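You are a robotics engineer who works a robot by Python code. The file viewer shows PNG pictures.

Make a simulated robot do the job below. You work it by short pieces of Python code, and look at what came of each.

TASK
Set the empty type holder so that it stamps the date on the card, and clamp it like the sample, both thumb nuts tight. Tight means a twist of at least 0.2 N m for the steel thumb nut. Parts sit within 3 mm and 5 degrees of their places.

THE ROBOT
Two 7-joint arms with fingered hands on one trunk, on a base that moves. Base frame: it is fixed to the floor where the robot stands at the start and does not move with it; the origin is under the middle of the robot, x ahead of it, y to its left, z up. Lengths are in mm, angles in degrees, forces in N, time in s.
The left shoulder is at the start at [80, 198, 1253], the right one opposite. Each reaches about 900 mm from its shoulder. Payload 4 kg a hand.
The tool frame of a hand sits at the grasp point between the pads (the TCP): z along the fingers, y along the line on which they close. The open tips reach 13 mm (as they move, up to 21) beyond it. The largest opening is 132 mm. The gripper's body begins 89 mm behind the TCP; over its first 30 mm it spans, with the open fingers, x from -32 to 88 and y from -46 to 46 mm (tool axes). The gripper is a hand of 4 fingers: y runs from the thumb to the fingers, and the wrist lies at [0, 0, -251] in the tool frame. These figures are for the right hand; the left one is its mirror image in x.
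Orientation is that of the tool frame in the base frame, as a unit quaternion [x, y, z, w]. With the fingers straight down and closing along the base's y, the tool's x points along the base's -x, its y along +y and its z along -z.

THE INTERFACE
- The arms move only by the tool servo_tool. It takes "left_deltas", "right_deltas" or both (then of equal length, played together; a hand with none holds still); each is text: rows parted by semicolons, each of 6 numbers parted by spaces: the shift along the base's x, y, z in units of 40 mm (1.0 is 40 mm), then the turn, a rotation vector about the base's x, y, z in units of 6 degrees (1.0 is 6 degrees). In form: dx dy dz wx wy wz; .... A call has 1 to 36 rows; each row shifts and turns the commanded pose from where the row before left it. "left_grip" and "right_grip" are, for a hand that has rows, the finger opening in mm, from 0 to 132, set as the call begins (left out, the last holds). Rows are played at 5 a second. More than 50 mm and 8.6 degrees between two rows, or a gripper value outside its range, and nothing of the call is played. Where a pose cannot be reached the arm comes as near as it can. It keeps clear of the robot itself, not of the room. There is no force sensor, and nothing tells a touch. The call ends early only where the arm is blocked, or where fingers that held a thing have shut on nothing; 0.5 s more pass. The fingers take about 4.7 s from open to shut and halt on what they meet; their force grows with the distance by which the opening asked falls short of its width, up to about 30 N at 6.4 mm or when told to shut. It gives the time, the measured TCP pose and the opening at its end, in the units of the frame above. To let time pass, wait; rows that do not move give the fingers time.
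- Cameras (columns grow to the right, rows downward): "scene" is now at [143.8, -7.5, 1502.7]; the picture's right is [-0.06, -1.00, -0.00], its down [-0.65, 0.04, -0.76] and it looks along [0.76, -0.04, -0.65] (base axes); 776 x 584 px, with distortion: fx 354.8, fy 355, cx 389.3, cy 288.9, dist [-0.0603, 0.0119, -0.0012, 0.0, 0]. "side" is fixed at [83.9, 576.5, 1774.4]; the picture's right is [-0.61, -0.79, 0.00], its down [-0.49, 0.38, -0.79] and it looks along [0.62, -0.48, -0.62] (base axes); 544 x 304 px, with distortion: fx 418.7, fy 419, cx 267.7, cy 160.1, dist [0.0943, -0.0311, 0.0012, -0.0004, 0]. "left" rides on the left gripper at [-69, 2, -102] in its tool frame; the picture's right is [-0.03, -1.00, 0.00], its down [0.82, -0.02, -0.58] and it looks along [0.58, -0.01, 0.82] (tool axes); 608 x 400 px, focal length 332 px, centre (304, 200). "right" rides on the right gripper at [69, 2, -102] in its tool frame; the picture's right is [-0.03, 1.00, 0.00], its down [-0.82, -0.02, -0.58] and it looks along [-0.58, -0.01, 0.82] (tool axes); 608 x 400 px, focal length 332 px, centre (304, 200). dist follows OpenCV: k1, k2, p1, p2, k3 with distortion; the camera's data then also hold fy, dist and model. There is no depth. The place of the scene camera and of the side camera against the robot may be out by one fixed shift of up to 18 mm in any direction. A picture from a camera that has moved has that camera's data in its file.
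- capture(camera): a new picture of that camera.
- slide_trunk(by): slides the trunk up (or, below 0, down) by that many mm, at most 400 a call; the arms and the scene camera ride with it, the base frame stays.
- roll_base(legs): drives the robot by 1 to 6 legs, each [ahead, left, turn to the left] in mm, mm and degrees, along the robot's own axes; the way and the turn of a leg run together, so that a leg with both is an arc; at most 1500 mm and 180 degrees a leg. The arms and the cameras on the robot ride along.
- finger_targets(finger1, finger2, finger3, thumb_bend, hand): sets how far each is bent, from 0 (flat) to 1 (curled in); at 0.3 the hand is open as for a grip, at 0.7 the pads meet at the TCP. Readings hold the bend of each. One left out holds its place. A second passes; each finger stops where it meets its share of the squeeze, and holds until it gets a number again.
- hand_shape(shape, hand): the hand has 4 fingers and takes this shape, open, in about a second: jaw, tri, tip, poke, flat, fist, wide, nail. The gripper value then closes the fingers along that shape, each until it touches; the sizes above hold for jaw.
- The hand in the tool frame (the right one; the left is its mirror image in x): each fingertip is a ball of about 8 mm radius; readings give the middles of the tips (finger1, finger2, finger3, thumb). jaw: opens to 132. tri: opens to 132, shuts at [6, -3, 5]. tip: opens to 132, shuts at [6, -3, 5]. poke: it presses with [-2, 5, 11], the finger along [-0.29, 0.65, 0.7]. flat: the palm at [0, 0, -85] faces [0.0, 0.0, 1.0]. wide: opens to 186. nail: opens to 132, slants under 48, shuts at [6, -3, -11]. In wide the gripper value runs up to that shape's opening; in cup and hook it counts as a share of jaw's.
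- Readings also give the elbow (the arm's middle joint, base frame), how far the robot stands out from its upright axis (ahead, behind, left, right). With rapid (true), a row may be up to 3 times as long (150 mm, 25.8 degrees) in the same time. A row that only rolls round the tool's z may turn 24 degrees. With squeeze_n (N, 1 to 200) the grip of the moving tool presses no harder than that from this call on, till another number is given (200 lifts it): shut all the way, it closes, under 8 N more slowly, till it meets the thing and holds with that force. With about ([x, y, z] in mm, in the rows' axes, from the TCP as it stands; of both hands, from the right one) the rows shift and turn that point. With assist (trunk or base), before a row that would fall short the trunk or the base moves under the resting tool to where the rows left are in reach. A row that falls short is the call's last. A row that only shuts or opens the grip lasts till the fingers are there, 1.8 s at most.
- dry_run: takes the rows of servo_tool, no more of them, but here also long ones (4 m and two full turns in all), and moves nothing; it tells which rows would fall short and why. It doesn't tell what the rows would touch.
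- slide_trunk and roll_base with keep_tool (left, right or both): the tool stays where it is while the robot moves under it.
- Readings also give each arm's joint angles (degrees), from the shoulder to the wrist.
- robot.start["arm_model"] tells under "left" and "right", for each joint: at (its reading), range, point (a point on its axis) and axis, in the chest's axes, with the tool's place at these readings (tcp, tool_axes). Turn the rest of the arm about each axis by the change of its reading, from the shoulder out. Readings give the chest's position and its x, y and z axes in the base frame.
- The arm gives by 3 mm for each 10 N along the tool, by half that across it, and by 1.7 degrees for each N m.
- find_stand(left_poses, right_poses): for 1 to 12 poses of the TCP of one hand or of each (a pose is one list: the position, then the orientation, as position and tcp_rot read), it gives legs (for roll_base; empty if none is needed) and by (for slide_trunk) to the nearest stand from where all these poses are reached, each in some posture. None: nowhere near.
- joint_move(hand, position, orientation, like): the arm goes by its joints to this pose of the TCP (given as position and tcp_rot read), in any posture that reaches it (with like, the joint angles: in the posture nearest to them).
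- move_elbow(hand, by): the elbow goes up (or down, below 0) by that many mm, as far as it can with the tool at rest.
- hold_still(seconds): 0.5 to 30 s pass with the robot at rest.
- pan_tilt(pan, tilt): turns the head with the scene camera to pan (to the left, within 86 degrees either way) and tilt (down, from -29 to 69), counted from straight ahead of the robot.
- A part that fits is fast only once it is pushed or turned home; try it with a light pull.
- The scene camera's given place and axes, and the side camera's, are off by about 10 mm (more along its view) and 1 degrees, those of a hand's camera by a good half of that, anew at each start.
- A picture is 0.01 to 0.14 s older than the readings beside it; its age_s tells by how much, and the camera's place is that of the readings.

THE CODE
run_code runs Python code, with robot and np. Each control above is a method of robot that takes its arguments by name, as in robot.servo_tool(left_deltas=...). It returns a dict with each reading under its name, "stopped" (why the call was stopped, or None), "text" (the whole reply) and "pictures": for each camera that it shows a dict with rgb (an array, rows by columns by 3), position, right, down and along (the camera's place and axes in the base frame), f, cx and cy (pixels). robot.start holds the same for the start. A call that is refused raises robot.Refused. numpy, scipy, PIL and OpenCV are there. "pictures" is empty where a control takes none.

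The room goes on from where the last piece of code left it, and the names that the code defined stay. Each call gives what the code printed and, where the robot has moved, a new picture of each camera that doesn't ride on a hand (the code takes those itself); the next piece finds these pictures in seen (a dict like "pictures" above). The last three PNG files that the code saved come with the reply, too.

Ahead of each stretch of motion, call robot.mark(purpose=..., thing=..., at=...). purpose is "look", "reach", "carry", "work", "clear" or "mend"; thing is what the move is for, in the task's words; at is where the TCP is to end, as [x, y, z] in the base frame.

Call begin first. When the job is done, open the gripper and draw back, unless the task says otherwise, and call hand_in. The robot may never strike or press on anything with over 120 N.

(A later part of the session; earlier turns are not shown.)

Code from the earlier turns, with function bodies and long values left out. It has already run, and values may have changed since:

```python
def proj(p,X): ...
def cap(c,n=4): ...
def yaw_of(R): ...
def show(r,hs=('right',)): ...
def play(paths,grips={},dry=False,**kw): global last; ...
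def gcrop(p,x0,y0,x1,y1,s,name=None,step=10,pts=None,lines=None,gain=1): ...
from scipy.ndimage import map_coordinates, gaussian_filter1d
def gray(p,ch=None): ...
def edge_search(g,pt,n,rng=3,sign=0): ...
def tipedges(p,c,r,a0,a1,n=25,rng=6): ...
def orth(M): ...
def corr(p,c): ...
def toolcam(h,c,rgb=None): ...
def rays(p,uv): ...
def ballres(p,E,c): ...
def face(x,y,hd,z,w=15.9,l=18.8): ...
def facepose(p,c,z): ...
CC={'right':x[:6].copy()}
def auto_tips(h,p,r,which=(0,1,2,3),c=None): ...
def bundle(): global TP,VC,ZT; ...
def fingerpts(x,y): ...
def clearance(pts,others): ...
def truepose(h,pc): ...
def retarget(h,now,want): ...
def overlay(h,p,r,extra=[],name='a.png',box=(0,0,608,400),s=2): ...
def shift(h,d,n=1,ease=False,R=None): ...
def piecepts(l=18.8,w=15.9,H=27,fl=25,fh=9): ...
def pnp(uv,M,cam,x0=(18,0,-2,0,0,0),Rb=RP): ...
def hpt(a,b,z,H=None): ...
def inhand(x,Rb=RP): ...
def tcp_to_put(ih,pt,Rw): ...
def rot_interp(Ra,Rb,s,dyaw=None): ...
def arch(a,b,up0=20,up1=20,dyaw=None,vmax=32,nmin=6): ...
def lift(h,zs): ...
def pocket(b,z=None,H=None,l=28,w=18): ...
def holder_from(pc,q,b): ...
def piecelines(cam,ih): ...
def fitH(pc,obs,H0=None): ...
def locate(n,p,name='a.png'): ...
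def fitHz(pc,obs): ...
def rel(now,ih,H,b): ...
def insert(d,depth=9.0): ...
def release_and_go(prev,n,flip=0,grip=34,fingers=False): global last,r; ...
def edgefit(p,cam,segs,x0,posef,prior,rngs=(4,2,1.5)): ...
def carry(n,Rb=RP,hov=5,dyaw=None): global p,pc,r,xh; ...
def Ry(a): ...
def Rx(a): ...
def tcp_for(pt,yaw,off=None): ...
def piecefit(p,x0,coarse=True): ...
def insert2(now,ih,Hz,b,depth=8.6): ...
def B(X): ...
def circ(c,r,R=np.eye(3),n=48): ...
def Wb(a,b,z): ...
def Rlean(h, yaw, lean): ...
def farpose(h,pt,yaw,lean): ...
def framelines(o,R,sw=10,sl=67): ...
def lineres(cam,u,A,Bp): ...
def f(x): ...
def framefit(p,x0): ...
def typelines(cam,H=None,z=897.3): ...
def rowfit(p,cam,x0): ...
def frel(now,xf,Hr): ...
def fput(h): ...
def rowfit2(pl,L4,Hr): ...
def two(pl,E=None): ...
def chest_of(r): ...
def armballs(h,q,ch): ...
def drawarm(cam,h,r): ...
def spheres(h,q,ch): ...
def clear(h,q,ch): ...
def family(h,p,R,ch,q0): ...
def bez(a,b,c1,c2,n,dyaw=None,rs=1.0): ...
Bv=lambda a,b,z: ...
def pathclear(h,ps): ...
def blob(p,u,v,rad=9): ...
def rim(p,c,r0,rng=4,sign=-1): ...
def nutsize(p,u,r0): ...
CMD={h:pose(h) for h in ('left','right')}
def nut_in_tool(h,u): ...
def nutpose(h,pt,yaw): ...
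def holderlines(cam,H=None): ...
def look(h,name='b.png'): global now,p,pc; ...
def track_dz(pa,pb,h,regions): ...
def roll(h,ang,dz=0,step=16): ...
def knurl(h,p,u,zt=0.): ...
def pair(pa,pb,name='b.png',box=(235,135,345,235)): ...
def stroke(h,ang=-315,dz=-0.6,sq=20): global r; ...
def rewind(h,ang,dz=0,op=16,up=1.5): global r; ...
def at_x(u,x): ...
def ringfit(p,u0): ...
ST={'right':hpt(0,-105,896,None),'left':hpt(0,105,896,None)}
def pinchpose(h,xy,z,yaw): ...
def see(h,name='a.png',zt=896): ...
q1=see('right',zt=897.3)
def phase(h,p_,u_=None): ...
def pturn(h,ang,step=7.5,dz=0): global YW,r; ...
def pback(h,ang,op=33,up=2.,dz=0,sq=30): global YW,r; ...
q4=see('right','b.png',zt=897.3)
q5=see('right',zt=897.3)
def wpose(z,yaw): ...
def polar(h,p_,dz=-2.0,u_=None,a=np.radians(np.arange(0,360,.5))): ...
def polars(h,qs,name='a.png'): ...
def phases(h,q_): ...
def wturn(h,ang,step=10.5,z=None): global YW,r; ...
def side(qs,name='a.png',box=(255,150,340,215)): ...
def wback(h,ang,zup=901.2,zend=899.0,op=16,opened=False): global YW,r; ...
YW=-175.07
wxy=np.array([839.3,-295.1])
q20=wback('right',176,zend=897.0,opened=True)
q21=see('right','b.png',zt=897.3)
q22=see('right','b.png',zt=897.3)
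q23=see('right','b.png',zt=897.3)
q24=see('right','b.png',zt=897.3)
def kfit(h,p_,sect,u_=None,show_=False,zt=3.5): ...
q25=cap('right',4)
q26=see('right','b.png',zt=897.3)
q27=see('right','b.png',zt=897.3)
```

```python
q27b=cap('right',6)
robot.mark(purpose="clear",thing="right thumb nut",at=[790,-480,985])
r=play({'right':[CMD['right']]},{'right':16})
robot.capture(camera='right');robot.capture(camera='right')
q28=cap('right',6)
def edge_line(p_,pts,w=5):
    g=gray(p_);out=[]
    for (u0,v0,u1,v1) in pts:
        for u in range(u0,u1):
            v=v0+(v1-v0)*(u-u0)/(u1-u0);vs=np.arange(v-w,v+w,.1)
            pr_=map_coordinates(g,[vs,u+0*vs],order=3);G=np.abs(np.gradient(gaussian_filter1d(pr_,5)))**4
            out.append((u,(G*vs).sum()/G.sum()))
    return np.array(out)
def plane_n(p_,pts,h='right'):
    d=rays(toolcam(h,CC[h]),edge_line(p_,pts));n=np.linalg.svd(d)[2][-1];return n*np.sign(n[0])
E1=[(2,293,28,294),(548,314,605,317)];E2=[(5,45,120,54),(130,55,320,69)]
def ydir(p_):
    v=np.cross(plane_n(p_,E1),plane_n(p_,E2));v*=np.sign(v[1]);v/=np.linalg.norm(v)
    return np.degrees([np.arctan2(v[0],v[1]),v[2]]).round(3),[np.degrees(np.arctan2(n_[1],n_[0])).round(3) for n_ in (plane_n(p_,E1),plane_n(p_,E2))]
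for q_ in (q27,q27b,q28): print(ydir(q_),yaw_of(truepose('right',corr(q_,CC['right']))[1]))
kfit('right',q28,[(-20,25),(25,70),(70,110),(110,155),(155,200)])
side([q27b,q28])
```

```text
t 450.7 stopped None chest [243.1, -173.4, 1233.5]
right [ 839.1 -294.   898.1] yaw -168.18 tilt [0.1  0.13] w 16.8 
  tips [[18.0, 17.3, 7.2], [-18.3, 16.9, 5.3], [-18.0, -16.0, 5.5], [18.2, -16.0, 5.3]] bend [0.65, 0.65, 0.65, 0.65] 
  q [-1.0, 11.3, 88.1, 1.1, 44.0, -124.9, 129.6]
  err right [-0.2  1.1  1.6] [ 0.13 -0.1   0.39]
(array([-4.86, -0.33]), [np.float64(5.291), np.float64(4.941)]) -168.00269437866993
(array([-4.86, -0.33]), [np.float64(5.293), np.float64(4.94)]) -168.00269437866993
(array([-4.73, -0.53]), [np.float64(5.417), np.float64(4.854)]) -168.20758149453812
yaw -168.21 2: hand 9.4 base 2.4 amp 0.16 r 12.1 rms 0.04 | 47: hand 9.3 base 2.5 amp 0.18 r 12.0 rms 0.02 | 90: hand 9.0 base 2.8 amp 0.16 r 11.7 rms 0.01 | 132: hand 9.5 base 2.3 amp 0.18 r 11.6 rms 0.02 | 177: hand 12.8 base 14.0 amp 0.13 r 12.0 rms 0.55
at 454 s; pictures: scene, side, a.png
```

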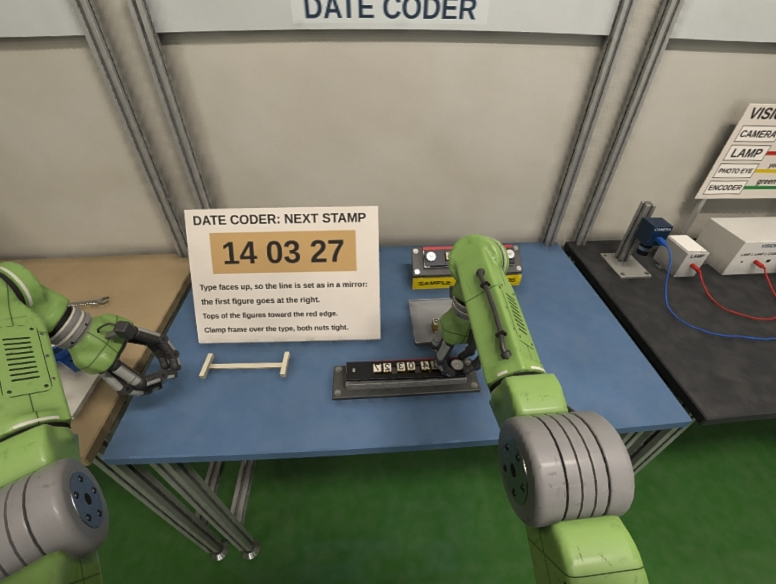

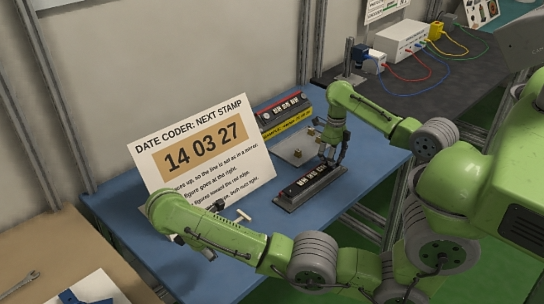

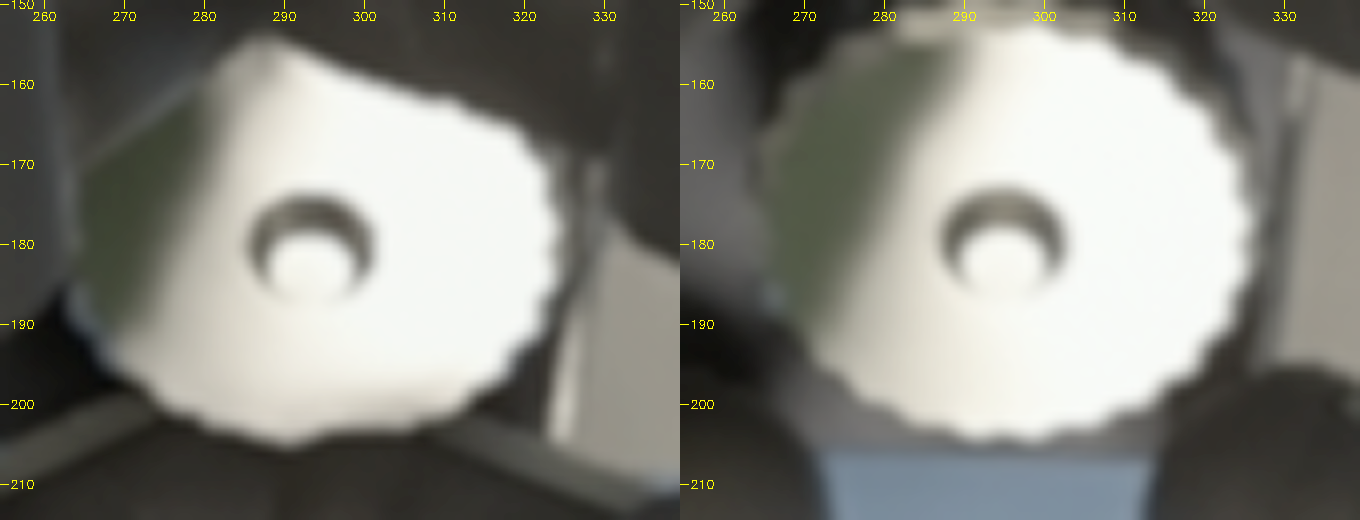

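```python
cxy=wxy+[-0.2,0.0]
robot.mark(purpose="work",thing="right thumb nut",at=pinchpose('right',cxy,897.5,-105)[0].round(1).tolist())
r=play({'right':[wpose(901,YW)]+[wpose(901,y_) for y_ in np.linspace(YW,-88,5)[1:]]});YW=-88.
pA=CMD['right'][0];pB,RB=pinchpose('right',cxy,897.3,YW)
pp=[(np.r_[pA[:2]*(1-s_)+pB[:2]*s_,z],RB) for s_,z in ((.02,901),(.04,901),(.08,901),(.15,901),(.35,901),(.65,901),(.9,900.5),(1,899),(1,897.3))]
r=play({'right':pp},{'right':33})
q29=see('right','b.png',zt=895.6)
def nut_tool(h,u_,zt):
    t_=toolcam(h,CC[h]);d=rays(t_,np.array(u_,float))[0];return t_['position']+d*(zt-t_['position'][2])/d[2]
for q_,u_,zt in ((q1,(288,137.5),2),(q4,(290.2,132.8),3),(q5,(288.4,108.1),1)): print(nut_tool('right',u_,zt))
x_=ringfit(q29,proj(corr(q29,CC['right']),ST['right'])[0])[0];print([nut_tool('right',x_[:2],z_) for z_ in (2,3,4)])
```

```text
t 455.9 stopped None chest [243.9, -173.4, 1233.5]
right [ 838.5 -294.   900.5] yaw -87.57 tilt [-0.08  0.08] w 14.9 
  tips [[17.6, 17.2, 6.5], [-17.8, 15.4, 5.0], [-18.4, -15.9, 5.5], [19.4, -15.7, 5.4]] bend [0.65, 0.65, 0.65, 0.65] 
  q [-1.0, 9.6, 81.3, 14.6, 49.5, -133.5, 54.5]
  err right [-0.8  1.1 -0.5] [0.08 0.08 0.43]
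t 458.7 stopped None chest [243.9, -173.4, 1233.5]
right [ 839.6 -313.   897.5] yaw -87.89 tilt [-0.    0.16] w 31.2 
  tips [[17.6, 24.3, 5.7], [-18.1, 23.7, 5.5], [-18.6, -24.1, 5.7], [18.9, -23.2, 6.0]] bend [0.6, 0.6, 0.6, 0.61] 
  q [1.1, 8.9, 81.4, 15.1, 49.4, -133.3, 52.5]
  err right [-0.13  0.09  0.2 ] [0.16 0.   0.11]
true tcp [ 839.59 -312.01  898.29] yaw -87.96 pinch-stud [0.5  0.89 1.05] pred px [288.34 142.81]
balls z [np.float64(892.6), np.float64(892.7), np.float64(892.6), np.float64(892.4)]
ring [293.16 172.38  39.85  28.43   0.69  40.87   2.37] 14.3 -> [  1.72 -13.11  -1.7 ]
[18.74 -0.62  2.  ]
[20.07  0.19  3.  ]
[29.79  0.01  1.  ]
[array([4.37, 0.75, 2.  ]), array([3.79, 0.72, 3.  ]), array([3.2 , 0.68, 4.  ])]
at 460 s; pictures: scene, side, b.png
```

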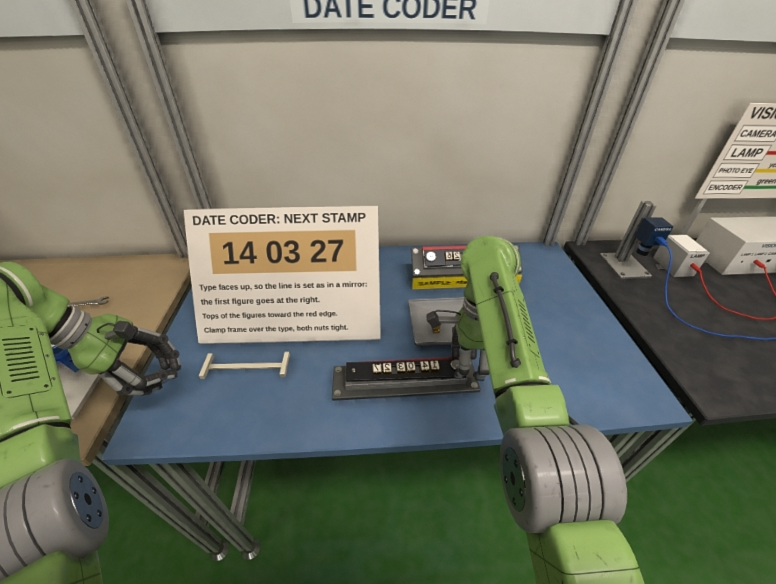

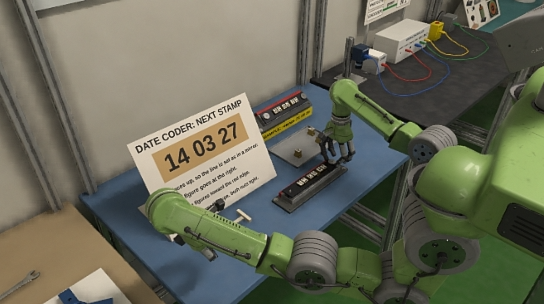

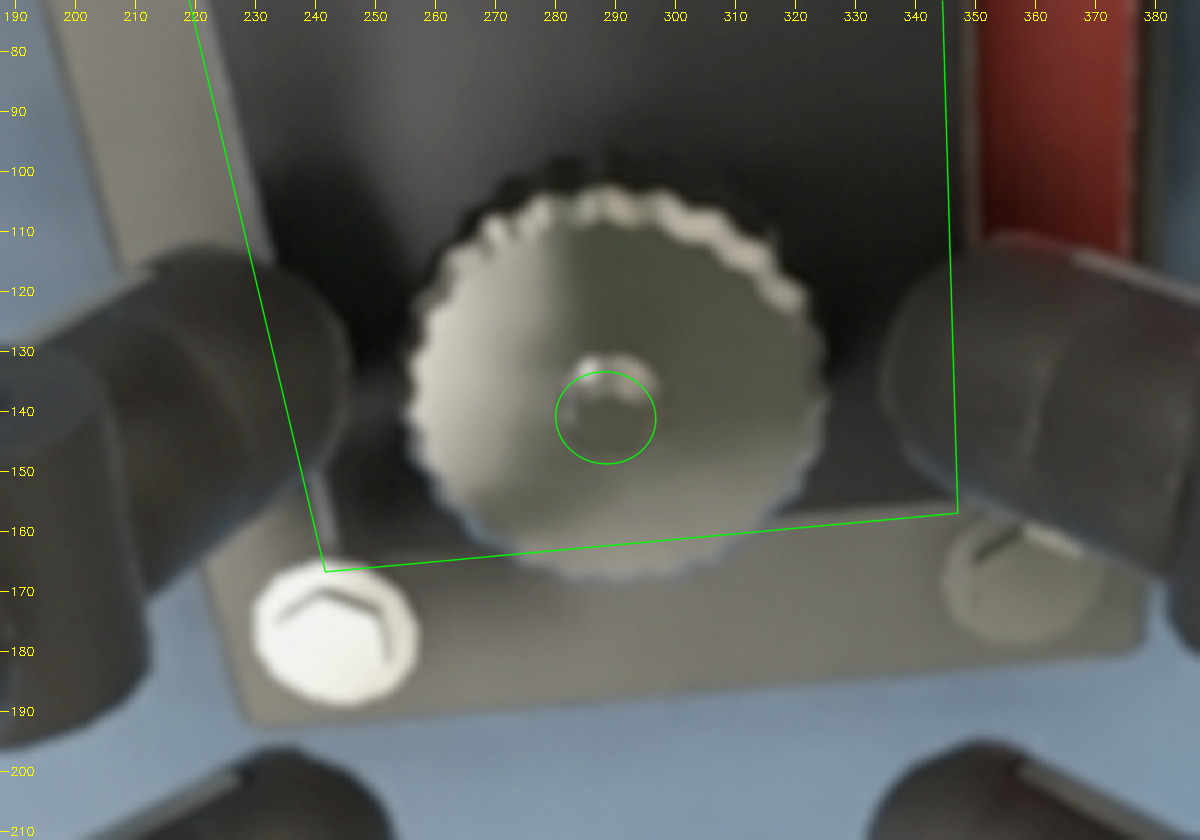

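```python
r=robot.finger_targets(hand='right',finger1=0.8,thumb_bend=0.8);last=r;show(r)
q30=see('right','b.png',zt=895.6)
gcrop(q30,0,0,608,400,2,'c.png',50,gain=1.4)
```

```text
t 462.8 stopped None chest [240.1, -172.0, 1233.0]
right [ 836.6 -312.7  897.8] yaw -87.57 tilt [0.16 0.  ] w 27.6 
  tips [[18.0, 25.8, 7.2], [-18.1, 23.7, 5.5], [-18.6, -24.1, 5.7], [18.6, -17.0, 5.6]] bend [0.59, 0.6, 0.6, 0.66] 
  q [1.1, 8.5, 81.7, 15.3, 49.4, -133.4, 52.3]
true tcp [ 836.63 -312.38  898.75] yaw -87.33 pinch-stud [-2.66  0.51  1.49] pred px [297.21 141.53]
balls z [np.float64(891.6), np.float64(893.2), np.float64(893.0), np.float64(893.2)]
ring [344.93 131.82  41.44 -46.15  10.13   6.12   1.82] 15.5 -> [16.92  3.45 -1.7 ]
at 464 s; pictures: scene, side, b.png, c.png
```

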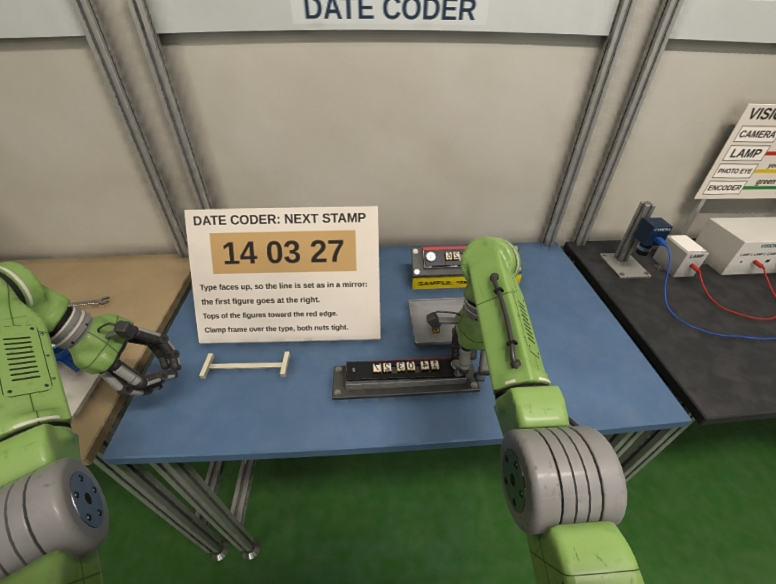

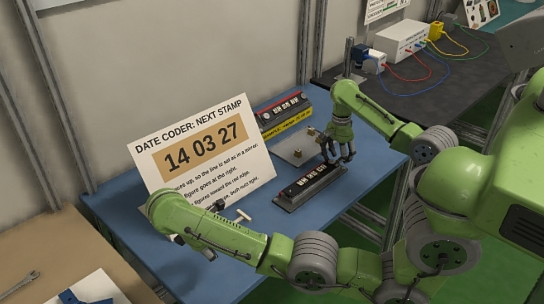

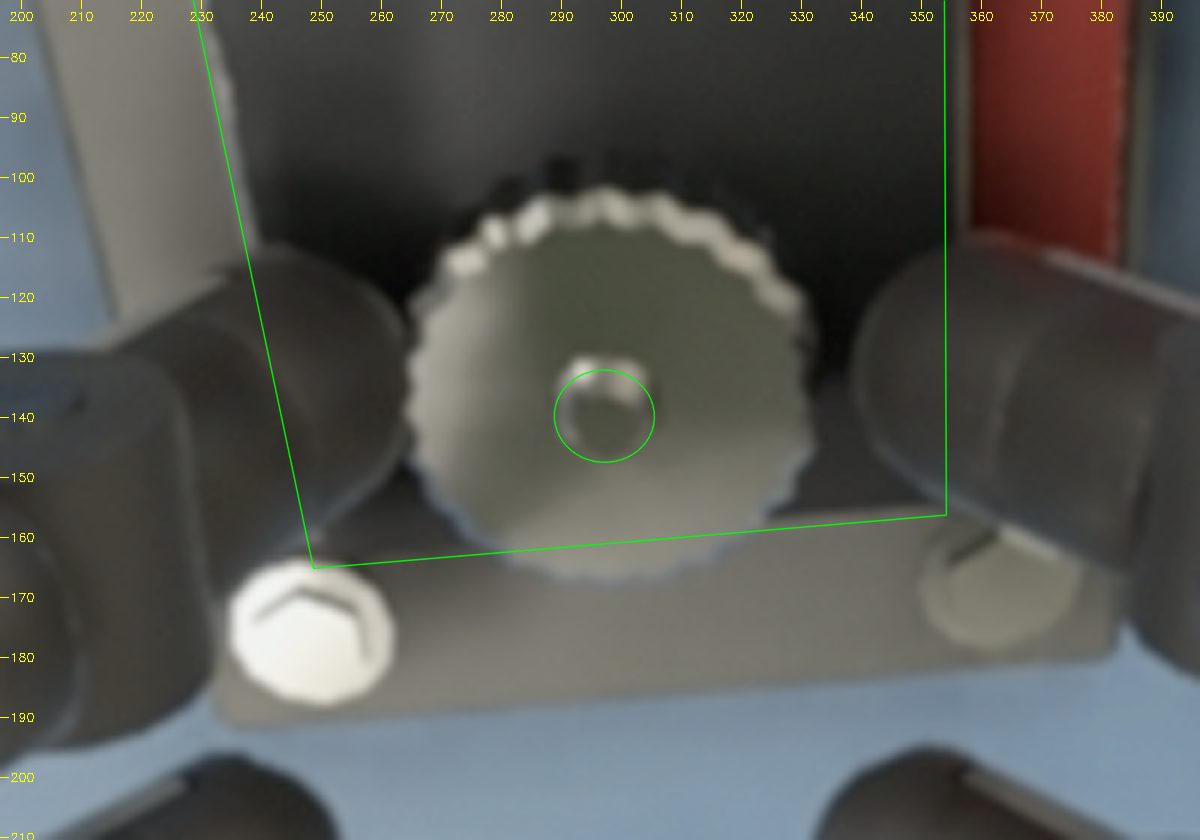

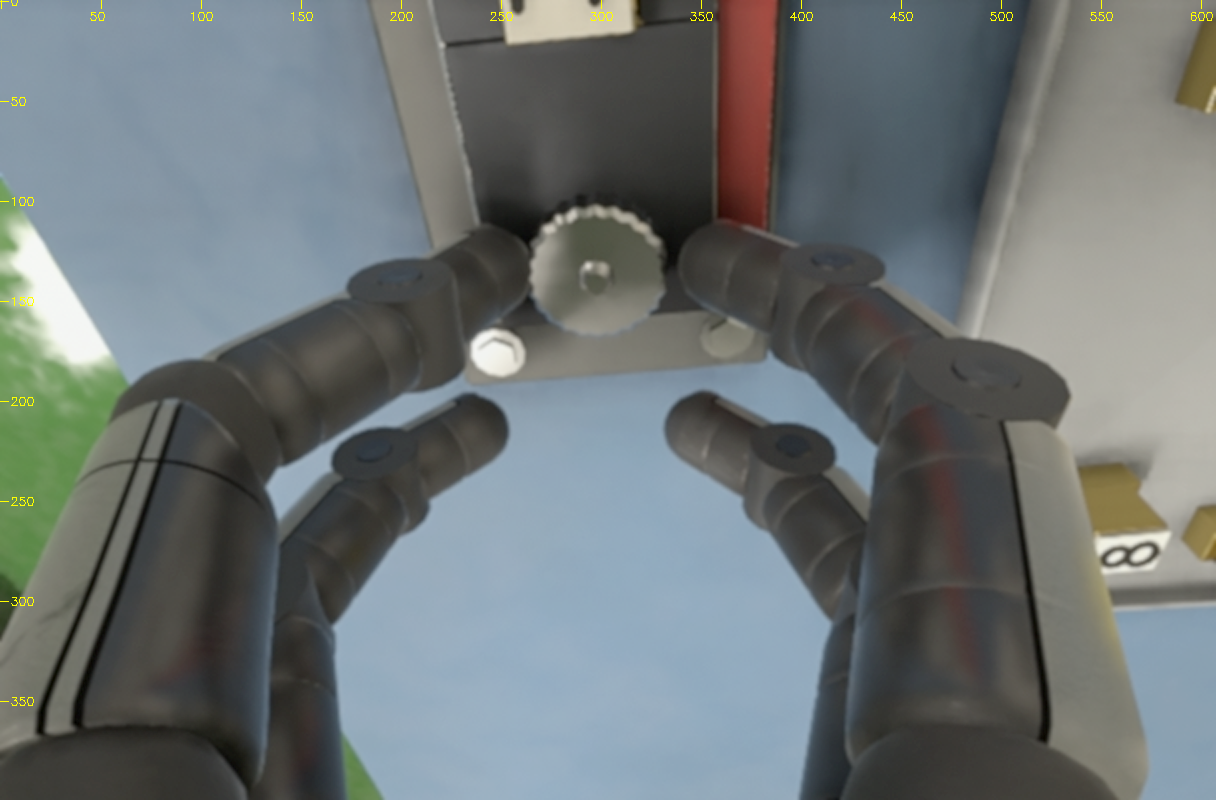

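```python
r=play({'right':[pinchpose('right',cxy,898.5,YW)]*9},{'right':0},squeeze_n=200)
q31=see('right','b.png',zt=895.6)
side([q29,q30,q31],box=(235,95,350,180))
```

```text
t 468.1 stopped None chest [242.8, -171.4, 1232.9]
right [ 838.4 -310.8  898.5] yaw -87.41 tilt [-0.49  0.15] w 12.5 
  tips [[17.7, 18.6, 4.1], [-17.6, 6.1, 4.0], [-18.7, -3.1, 3.6], [17.4, -17.8, 6.6]] bend [0.64, 0.71, 0.72, 0.65] 
  q [1.0, 9.4, 81.4, 14.5, 49.7, -133.8, 52.5]
  err right [-1.33  2.29  0.  ] [0.15 0.49 0.59]
true tcp [ 837.53 -310.97  898.26] yaw -87.48 pinch-stud [-1.71  1.92  1.03] pred px [294.52 145.64]
balls z [np.float64(894.0), np.float64(894.1), np.float64(894.6), np.float64(891.9)]
ring [294.11 146.08   5.51  -4.82  -3.83   2.95   0.81] 16.7 -> [-0.18 -1.   -1.7 ]
at 469 s; pictures: scene, side, b.png, a.png
```

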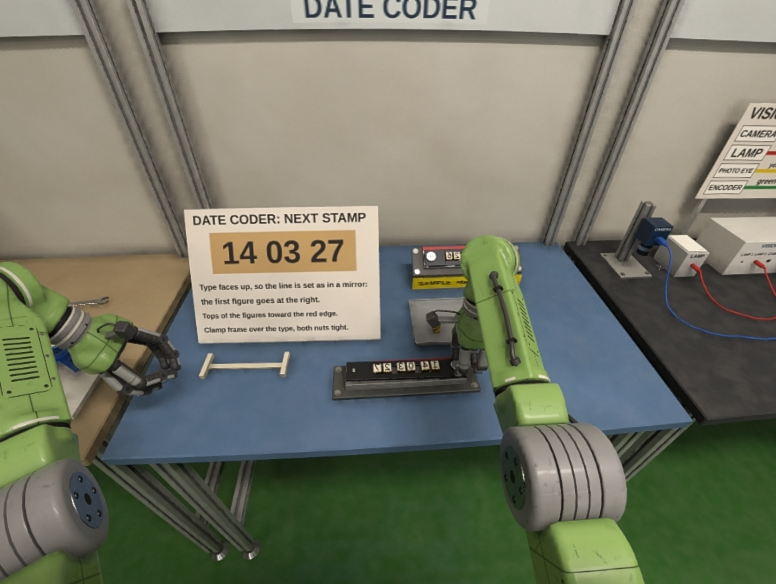

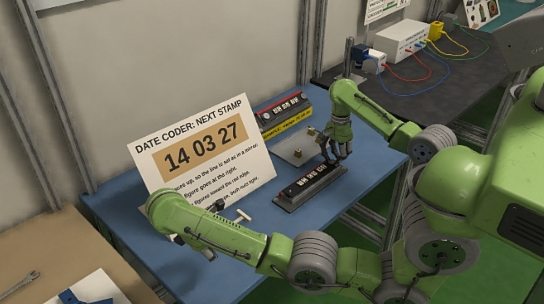

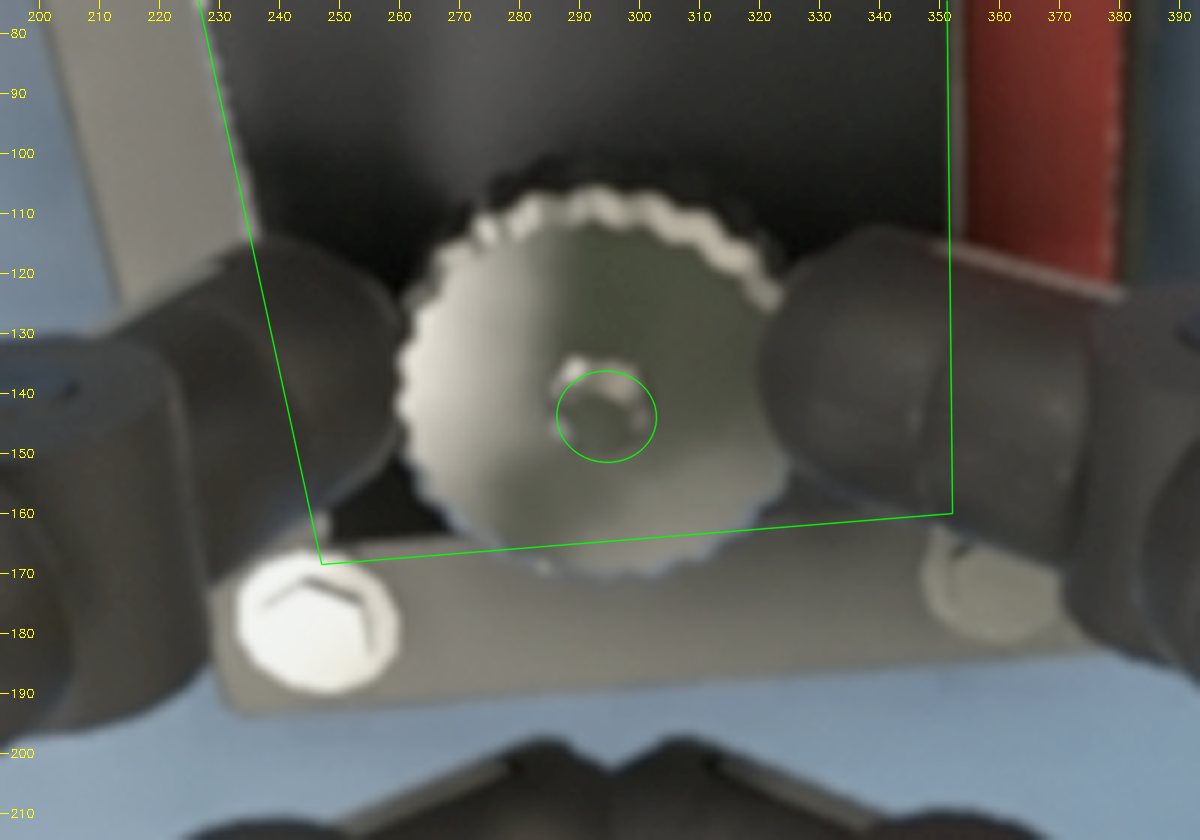

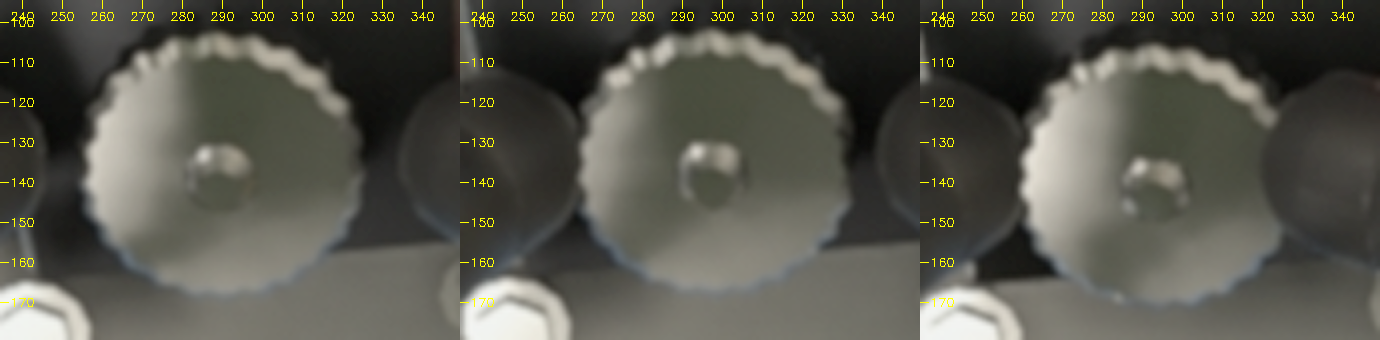

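```python
SEC=[(60,120),(215,270),(260,315)]
kfit('right',q29,SEC,(289.5,138.7),zt=2.5);kfit('right',q31,SEC,(294,142),zt=2.5)
pturn('right',-18,3,dz=0.3)
q32=see('right','b.png',zt=895.6)
side([q31,q32],box=(235,95,350,190));print(YW)
```

```text
yaw -87.96 90: hand 14.5 base 2.6 amp 0.15 r 12.0 rms 0.05 | 242: hand 0.9 base 1.2 amp 0.29 r 12.8 rms 0.12 | 287: hand 14.8 base 2.3 amp 0.19 r 12.4 rms 0.09
yaw -87.48 90: hand 0.9 base 1.6 amp 0.20 r 11.8 rms 0.12 | 242: hand 1.5 base 1.1 amp 0.30 r 13.1 rms 0.14 | 287: hand 13.9 base 3.6 amp 0.19 r 12.4 rms 0.09
t 472.9 stopped None chest [242.0, -173.4, 1233.5]
right [ 831.8 -315.8  898.3] yaw -105.11 tilt [-0.55 -0.42] w 12.6 
  tips [[18.9, 19.1, 4.1], [-17.6, 6.1, 4.0], [-18.7, -3.1, 3.6], [15.5, -19.0, 6.3]] bend [0.64, 0.71, 0.72, 0.64] 
  q [0.9, 7.7, 85.6, 10.8, 47.8, -131.9, 68.8]
  err right [-2.34 -3.4  -0.5 ] [-0.41  0.55  0.89]
true tcp [ 830.7  -314.83  900.6 ] yaw -105.08 pinch-stud [-3.07 -2.54  3.15] pred px [296.11 129.4 ]
balls z [np.float64(896.2), np.float64(896.7), np.float64(897.2), np.float64(894.3)]
ring [293.79 130.14   9.05  -0.27   2.04   5.76   0.8 ] 13.3 -> [-1.13 -0.75 -1.7 ]
-106.0
at 474 s; pictures: scene, side, b.png, a.png
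```

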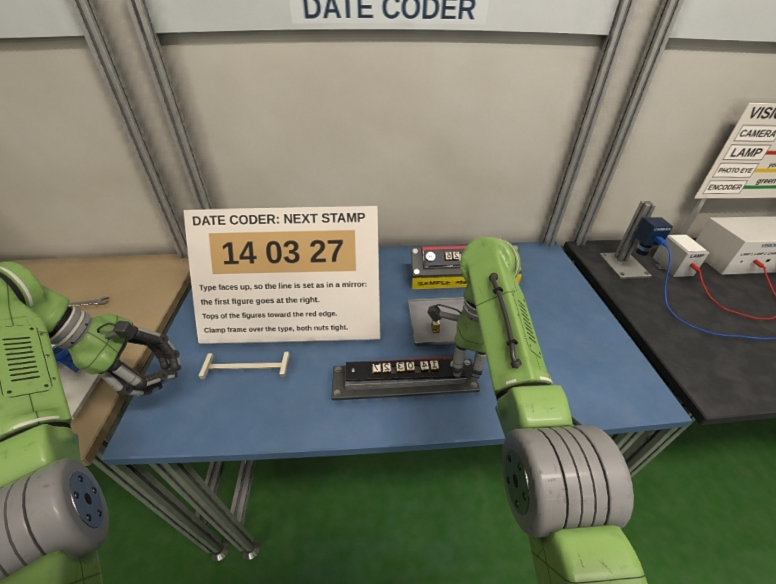

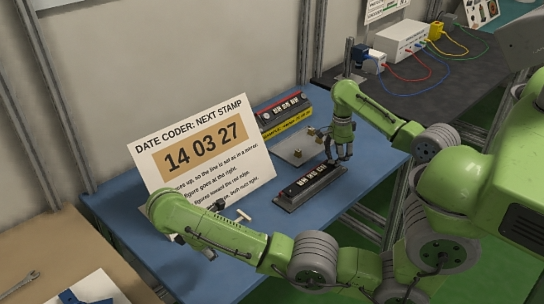

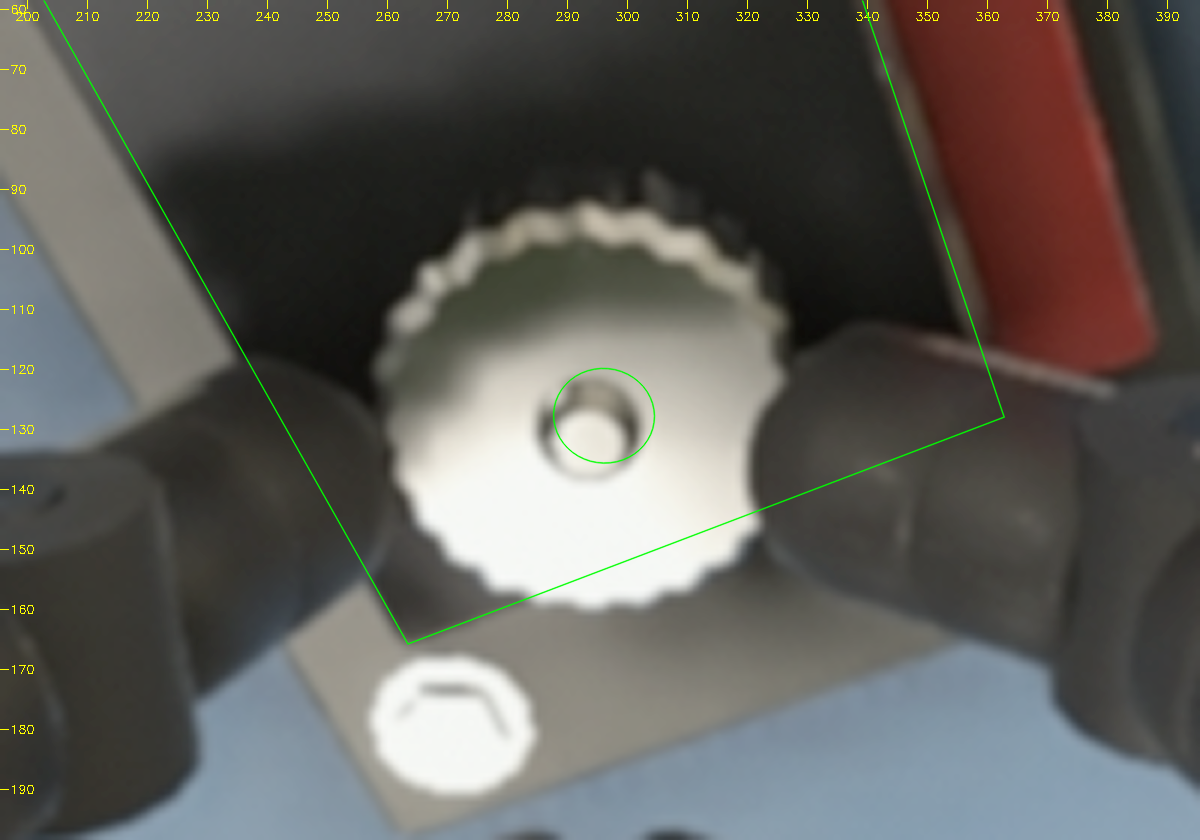

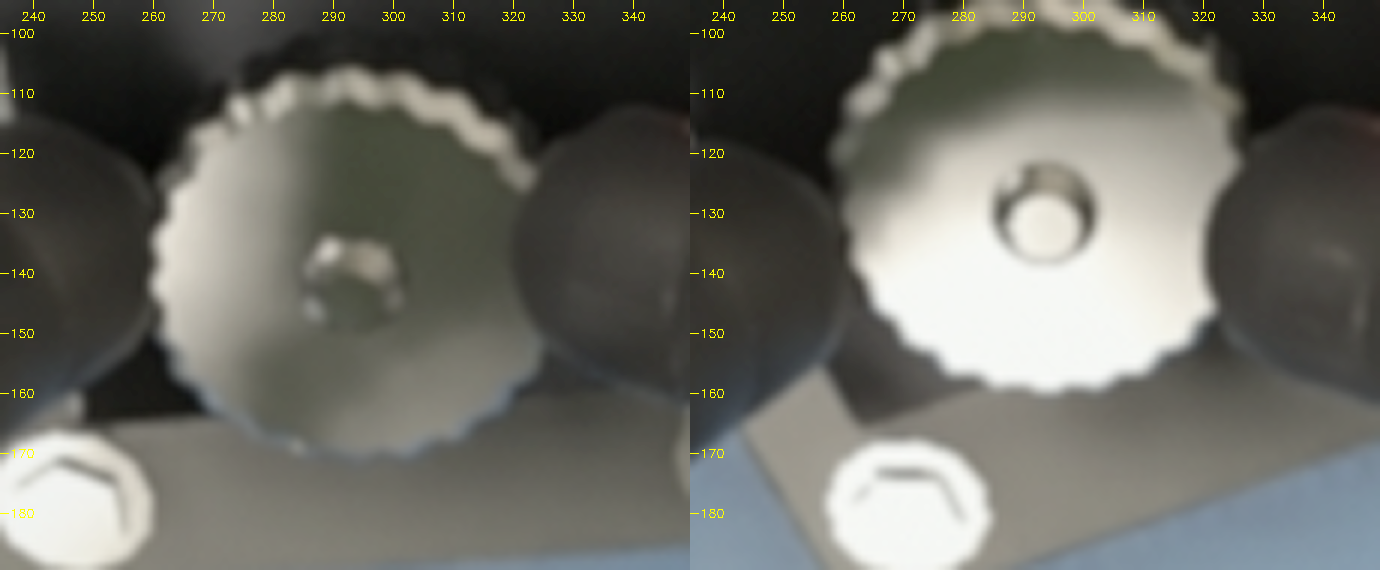

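```python
kfit('right',q32,SEC,(293.8,130.1),zt=3)
r=play({'right':[pinchpose('right',cxy,900.0,YW)]*7},{'right':29})
q33=see('right','b.png',zt=895.6)
r=play({'right':[pinchpose('right',cxy,z_,YW) for z_ in (900,900,899.7,899.3,898.9,898.5,898.2,898.2,898.2)]},{'right':0})
q34=see('right','b.png',zt=895.6)
side([q32,q33,q34],box=(235,85,350,180))
```

```text
yaw -105.08 90: hand 1.0 base 14.0 amp 0.16 r 11.7 rms 0.04 | 242: hand 1.6 base 13.3 amp 0.22 r 12.5 rms 0.10 | 287: hand 15.0 base 15.0 amp 0.23 r 12.4 rms 0.09
t 477.9 stopped None chest [243.7, -171.3, 1233.2]
right [ 834.7 -312.7  901.4] yaw -106.01 tilt [ 0.16 -0.02] w 30.7 
  tips [[17.3, 23.0, 4.9], [-18.0, 22.1, 4.0], [-18.1, -22.1, 4.8], [18.7, -22.9, 4.7]] bend [0.61, 0.62, 0.61, 0.61] 
  q [0.9, 7.3, 86.1, 11.1, 47.8, -131.3, 69.5]
  err right [ 0.56 -0.3   1.4 ] [-0.02 -0.16 -0.01]
true tcp [ 834.37 -312.33  903.06] yaw -105.99 pinch-stud [ 0.88 -0.11  5.74] pred px [287.67 135.38]
balls z [np.float64(898.2), np.float64(899.1), np.float64(898.2), np.float64(898.3)]
ring [289.74 135.69   8.7   -0.22   2.49   5.66   0.83] 8.5 -> [ 0.41 -1.05 -1.7 ]
t 482.9 stopped None chest [242.5, -172.1, 1234.0]
right [ 835.2 -311.6  905.1] yaw -105.85 tilt [0.53 0.25] w 13.4 
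  tips [[17.9, 12.8, 2.8], [-17.8, 3.7, 4.1], [-18.6, -4.9, 2.9], [19.2, -12.4, 2.4]] bend [0.68, 0.72, 0.72, 0.65] 
  q [1.1, 7.6, 86.1, 11.0, 48.1, -131.3, 69.3]
  err right [1.06 0.8  6.9 ] [ 0.25 -0.53  0.15]
true tcp [ 835.12 -311.7   905.7 ] yaw -105.82 pinch-stud [1.58 0.53 8.53] pred px [286.57 134.48]
balls z [np.float64(903.1), np.float64(901.5), np.float64(902.6), np.float64(903.4)]
ring [280.67  78.35  -8.98   2.95  62.32   9.07   2.11] 38.9 -> [ 4.29 19.56 -1.7 ]
at 484 s; pictures: scene, side, b.png, a.png
```

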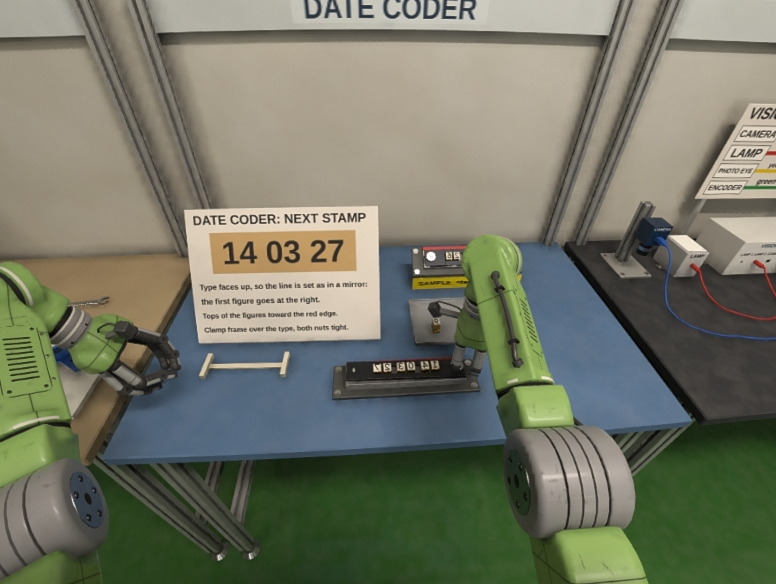

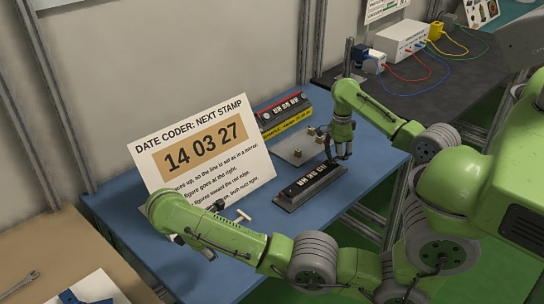

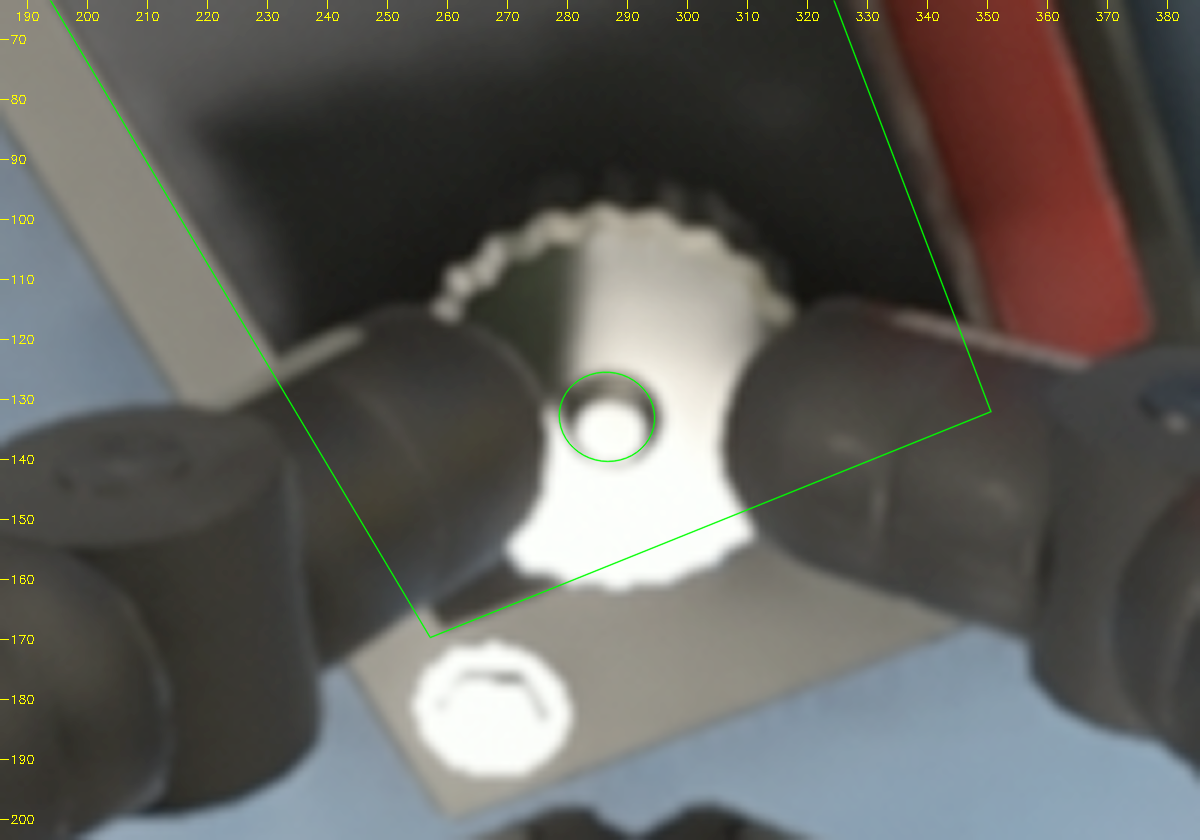

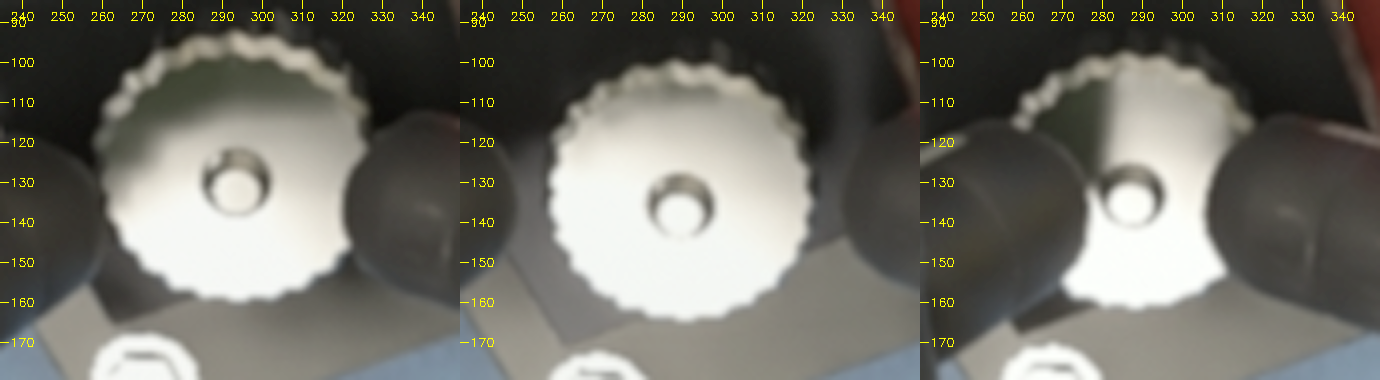

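```python
robot.mark(purpose="mend",thing="right thumb nut",at=pinchpose('right',cxy,897.5,-117)[0].round(1).tolist())
kfit('right',q33,SEC,(289.74,135.69),zt=5)
pp=[pinchpose('right',cxy,z_,y_) for z_,y_ in ((901,-106),(903,-106),(903,-106),(903,-106),(903,-106),(903,-110),(902,-114),(900,-117),(898.5,-117),(897.2,-117))]
r=play({'right':pp},{'right':27});YW=-117.
q35=see('right','b.png',zt=895.6)
gcrop(q35,0,0,608,400,2,'c.png',50,gain=1.4)
```

```text
yaw -105.99 90: hand 14.5 base 14.5 amp 0.17 r 11.9 rms 0.06 | 242: hand 14.6 base 14.4 amp 0.23 r 12.8 rms 0.13 | 287: hand 13.4 base 0.6 amp 0.20 r 12.8 rms 0.06
t 487.5 stopped None chest [243.0, -172.3, 1234.0]
right [ 831.3 -310.8  898.5] yaw -116.50 tilt [0.1  0.06] w 26.4 
  tips [[18.3, 21.6, 5.0], [-18.0, 21.3, 4.7], [-18.1, -21.1, 5.2], [19.6, -21.2, 4.5]] bend [0.61, 0.62, 0.62, 0.62] 
  q [0.7, 6.9, 88.0, 8.4, 46.9, -129.8, 79.2]
  err right [0.37 0.34 1.3 ] [ 0.06 -0.1   0.5 ]
true tcp [ 831.06 -310.71  898.63] yaw -116.87 pinch-stud [0.74 0.26 1.4 ] pred px [288.3  141.61]
balls z [np.float64(893.7), np.float64(893.8), np.float64(893.4), np.float64(894.2)]
ring [291.   139.31   8.67  -0.38   2.6    5.79   0.98] 6.4 -> [ 0.87 -0.34 -1.7 ]
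at 489 s; pictures: scene, side, b.png, c.png
```

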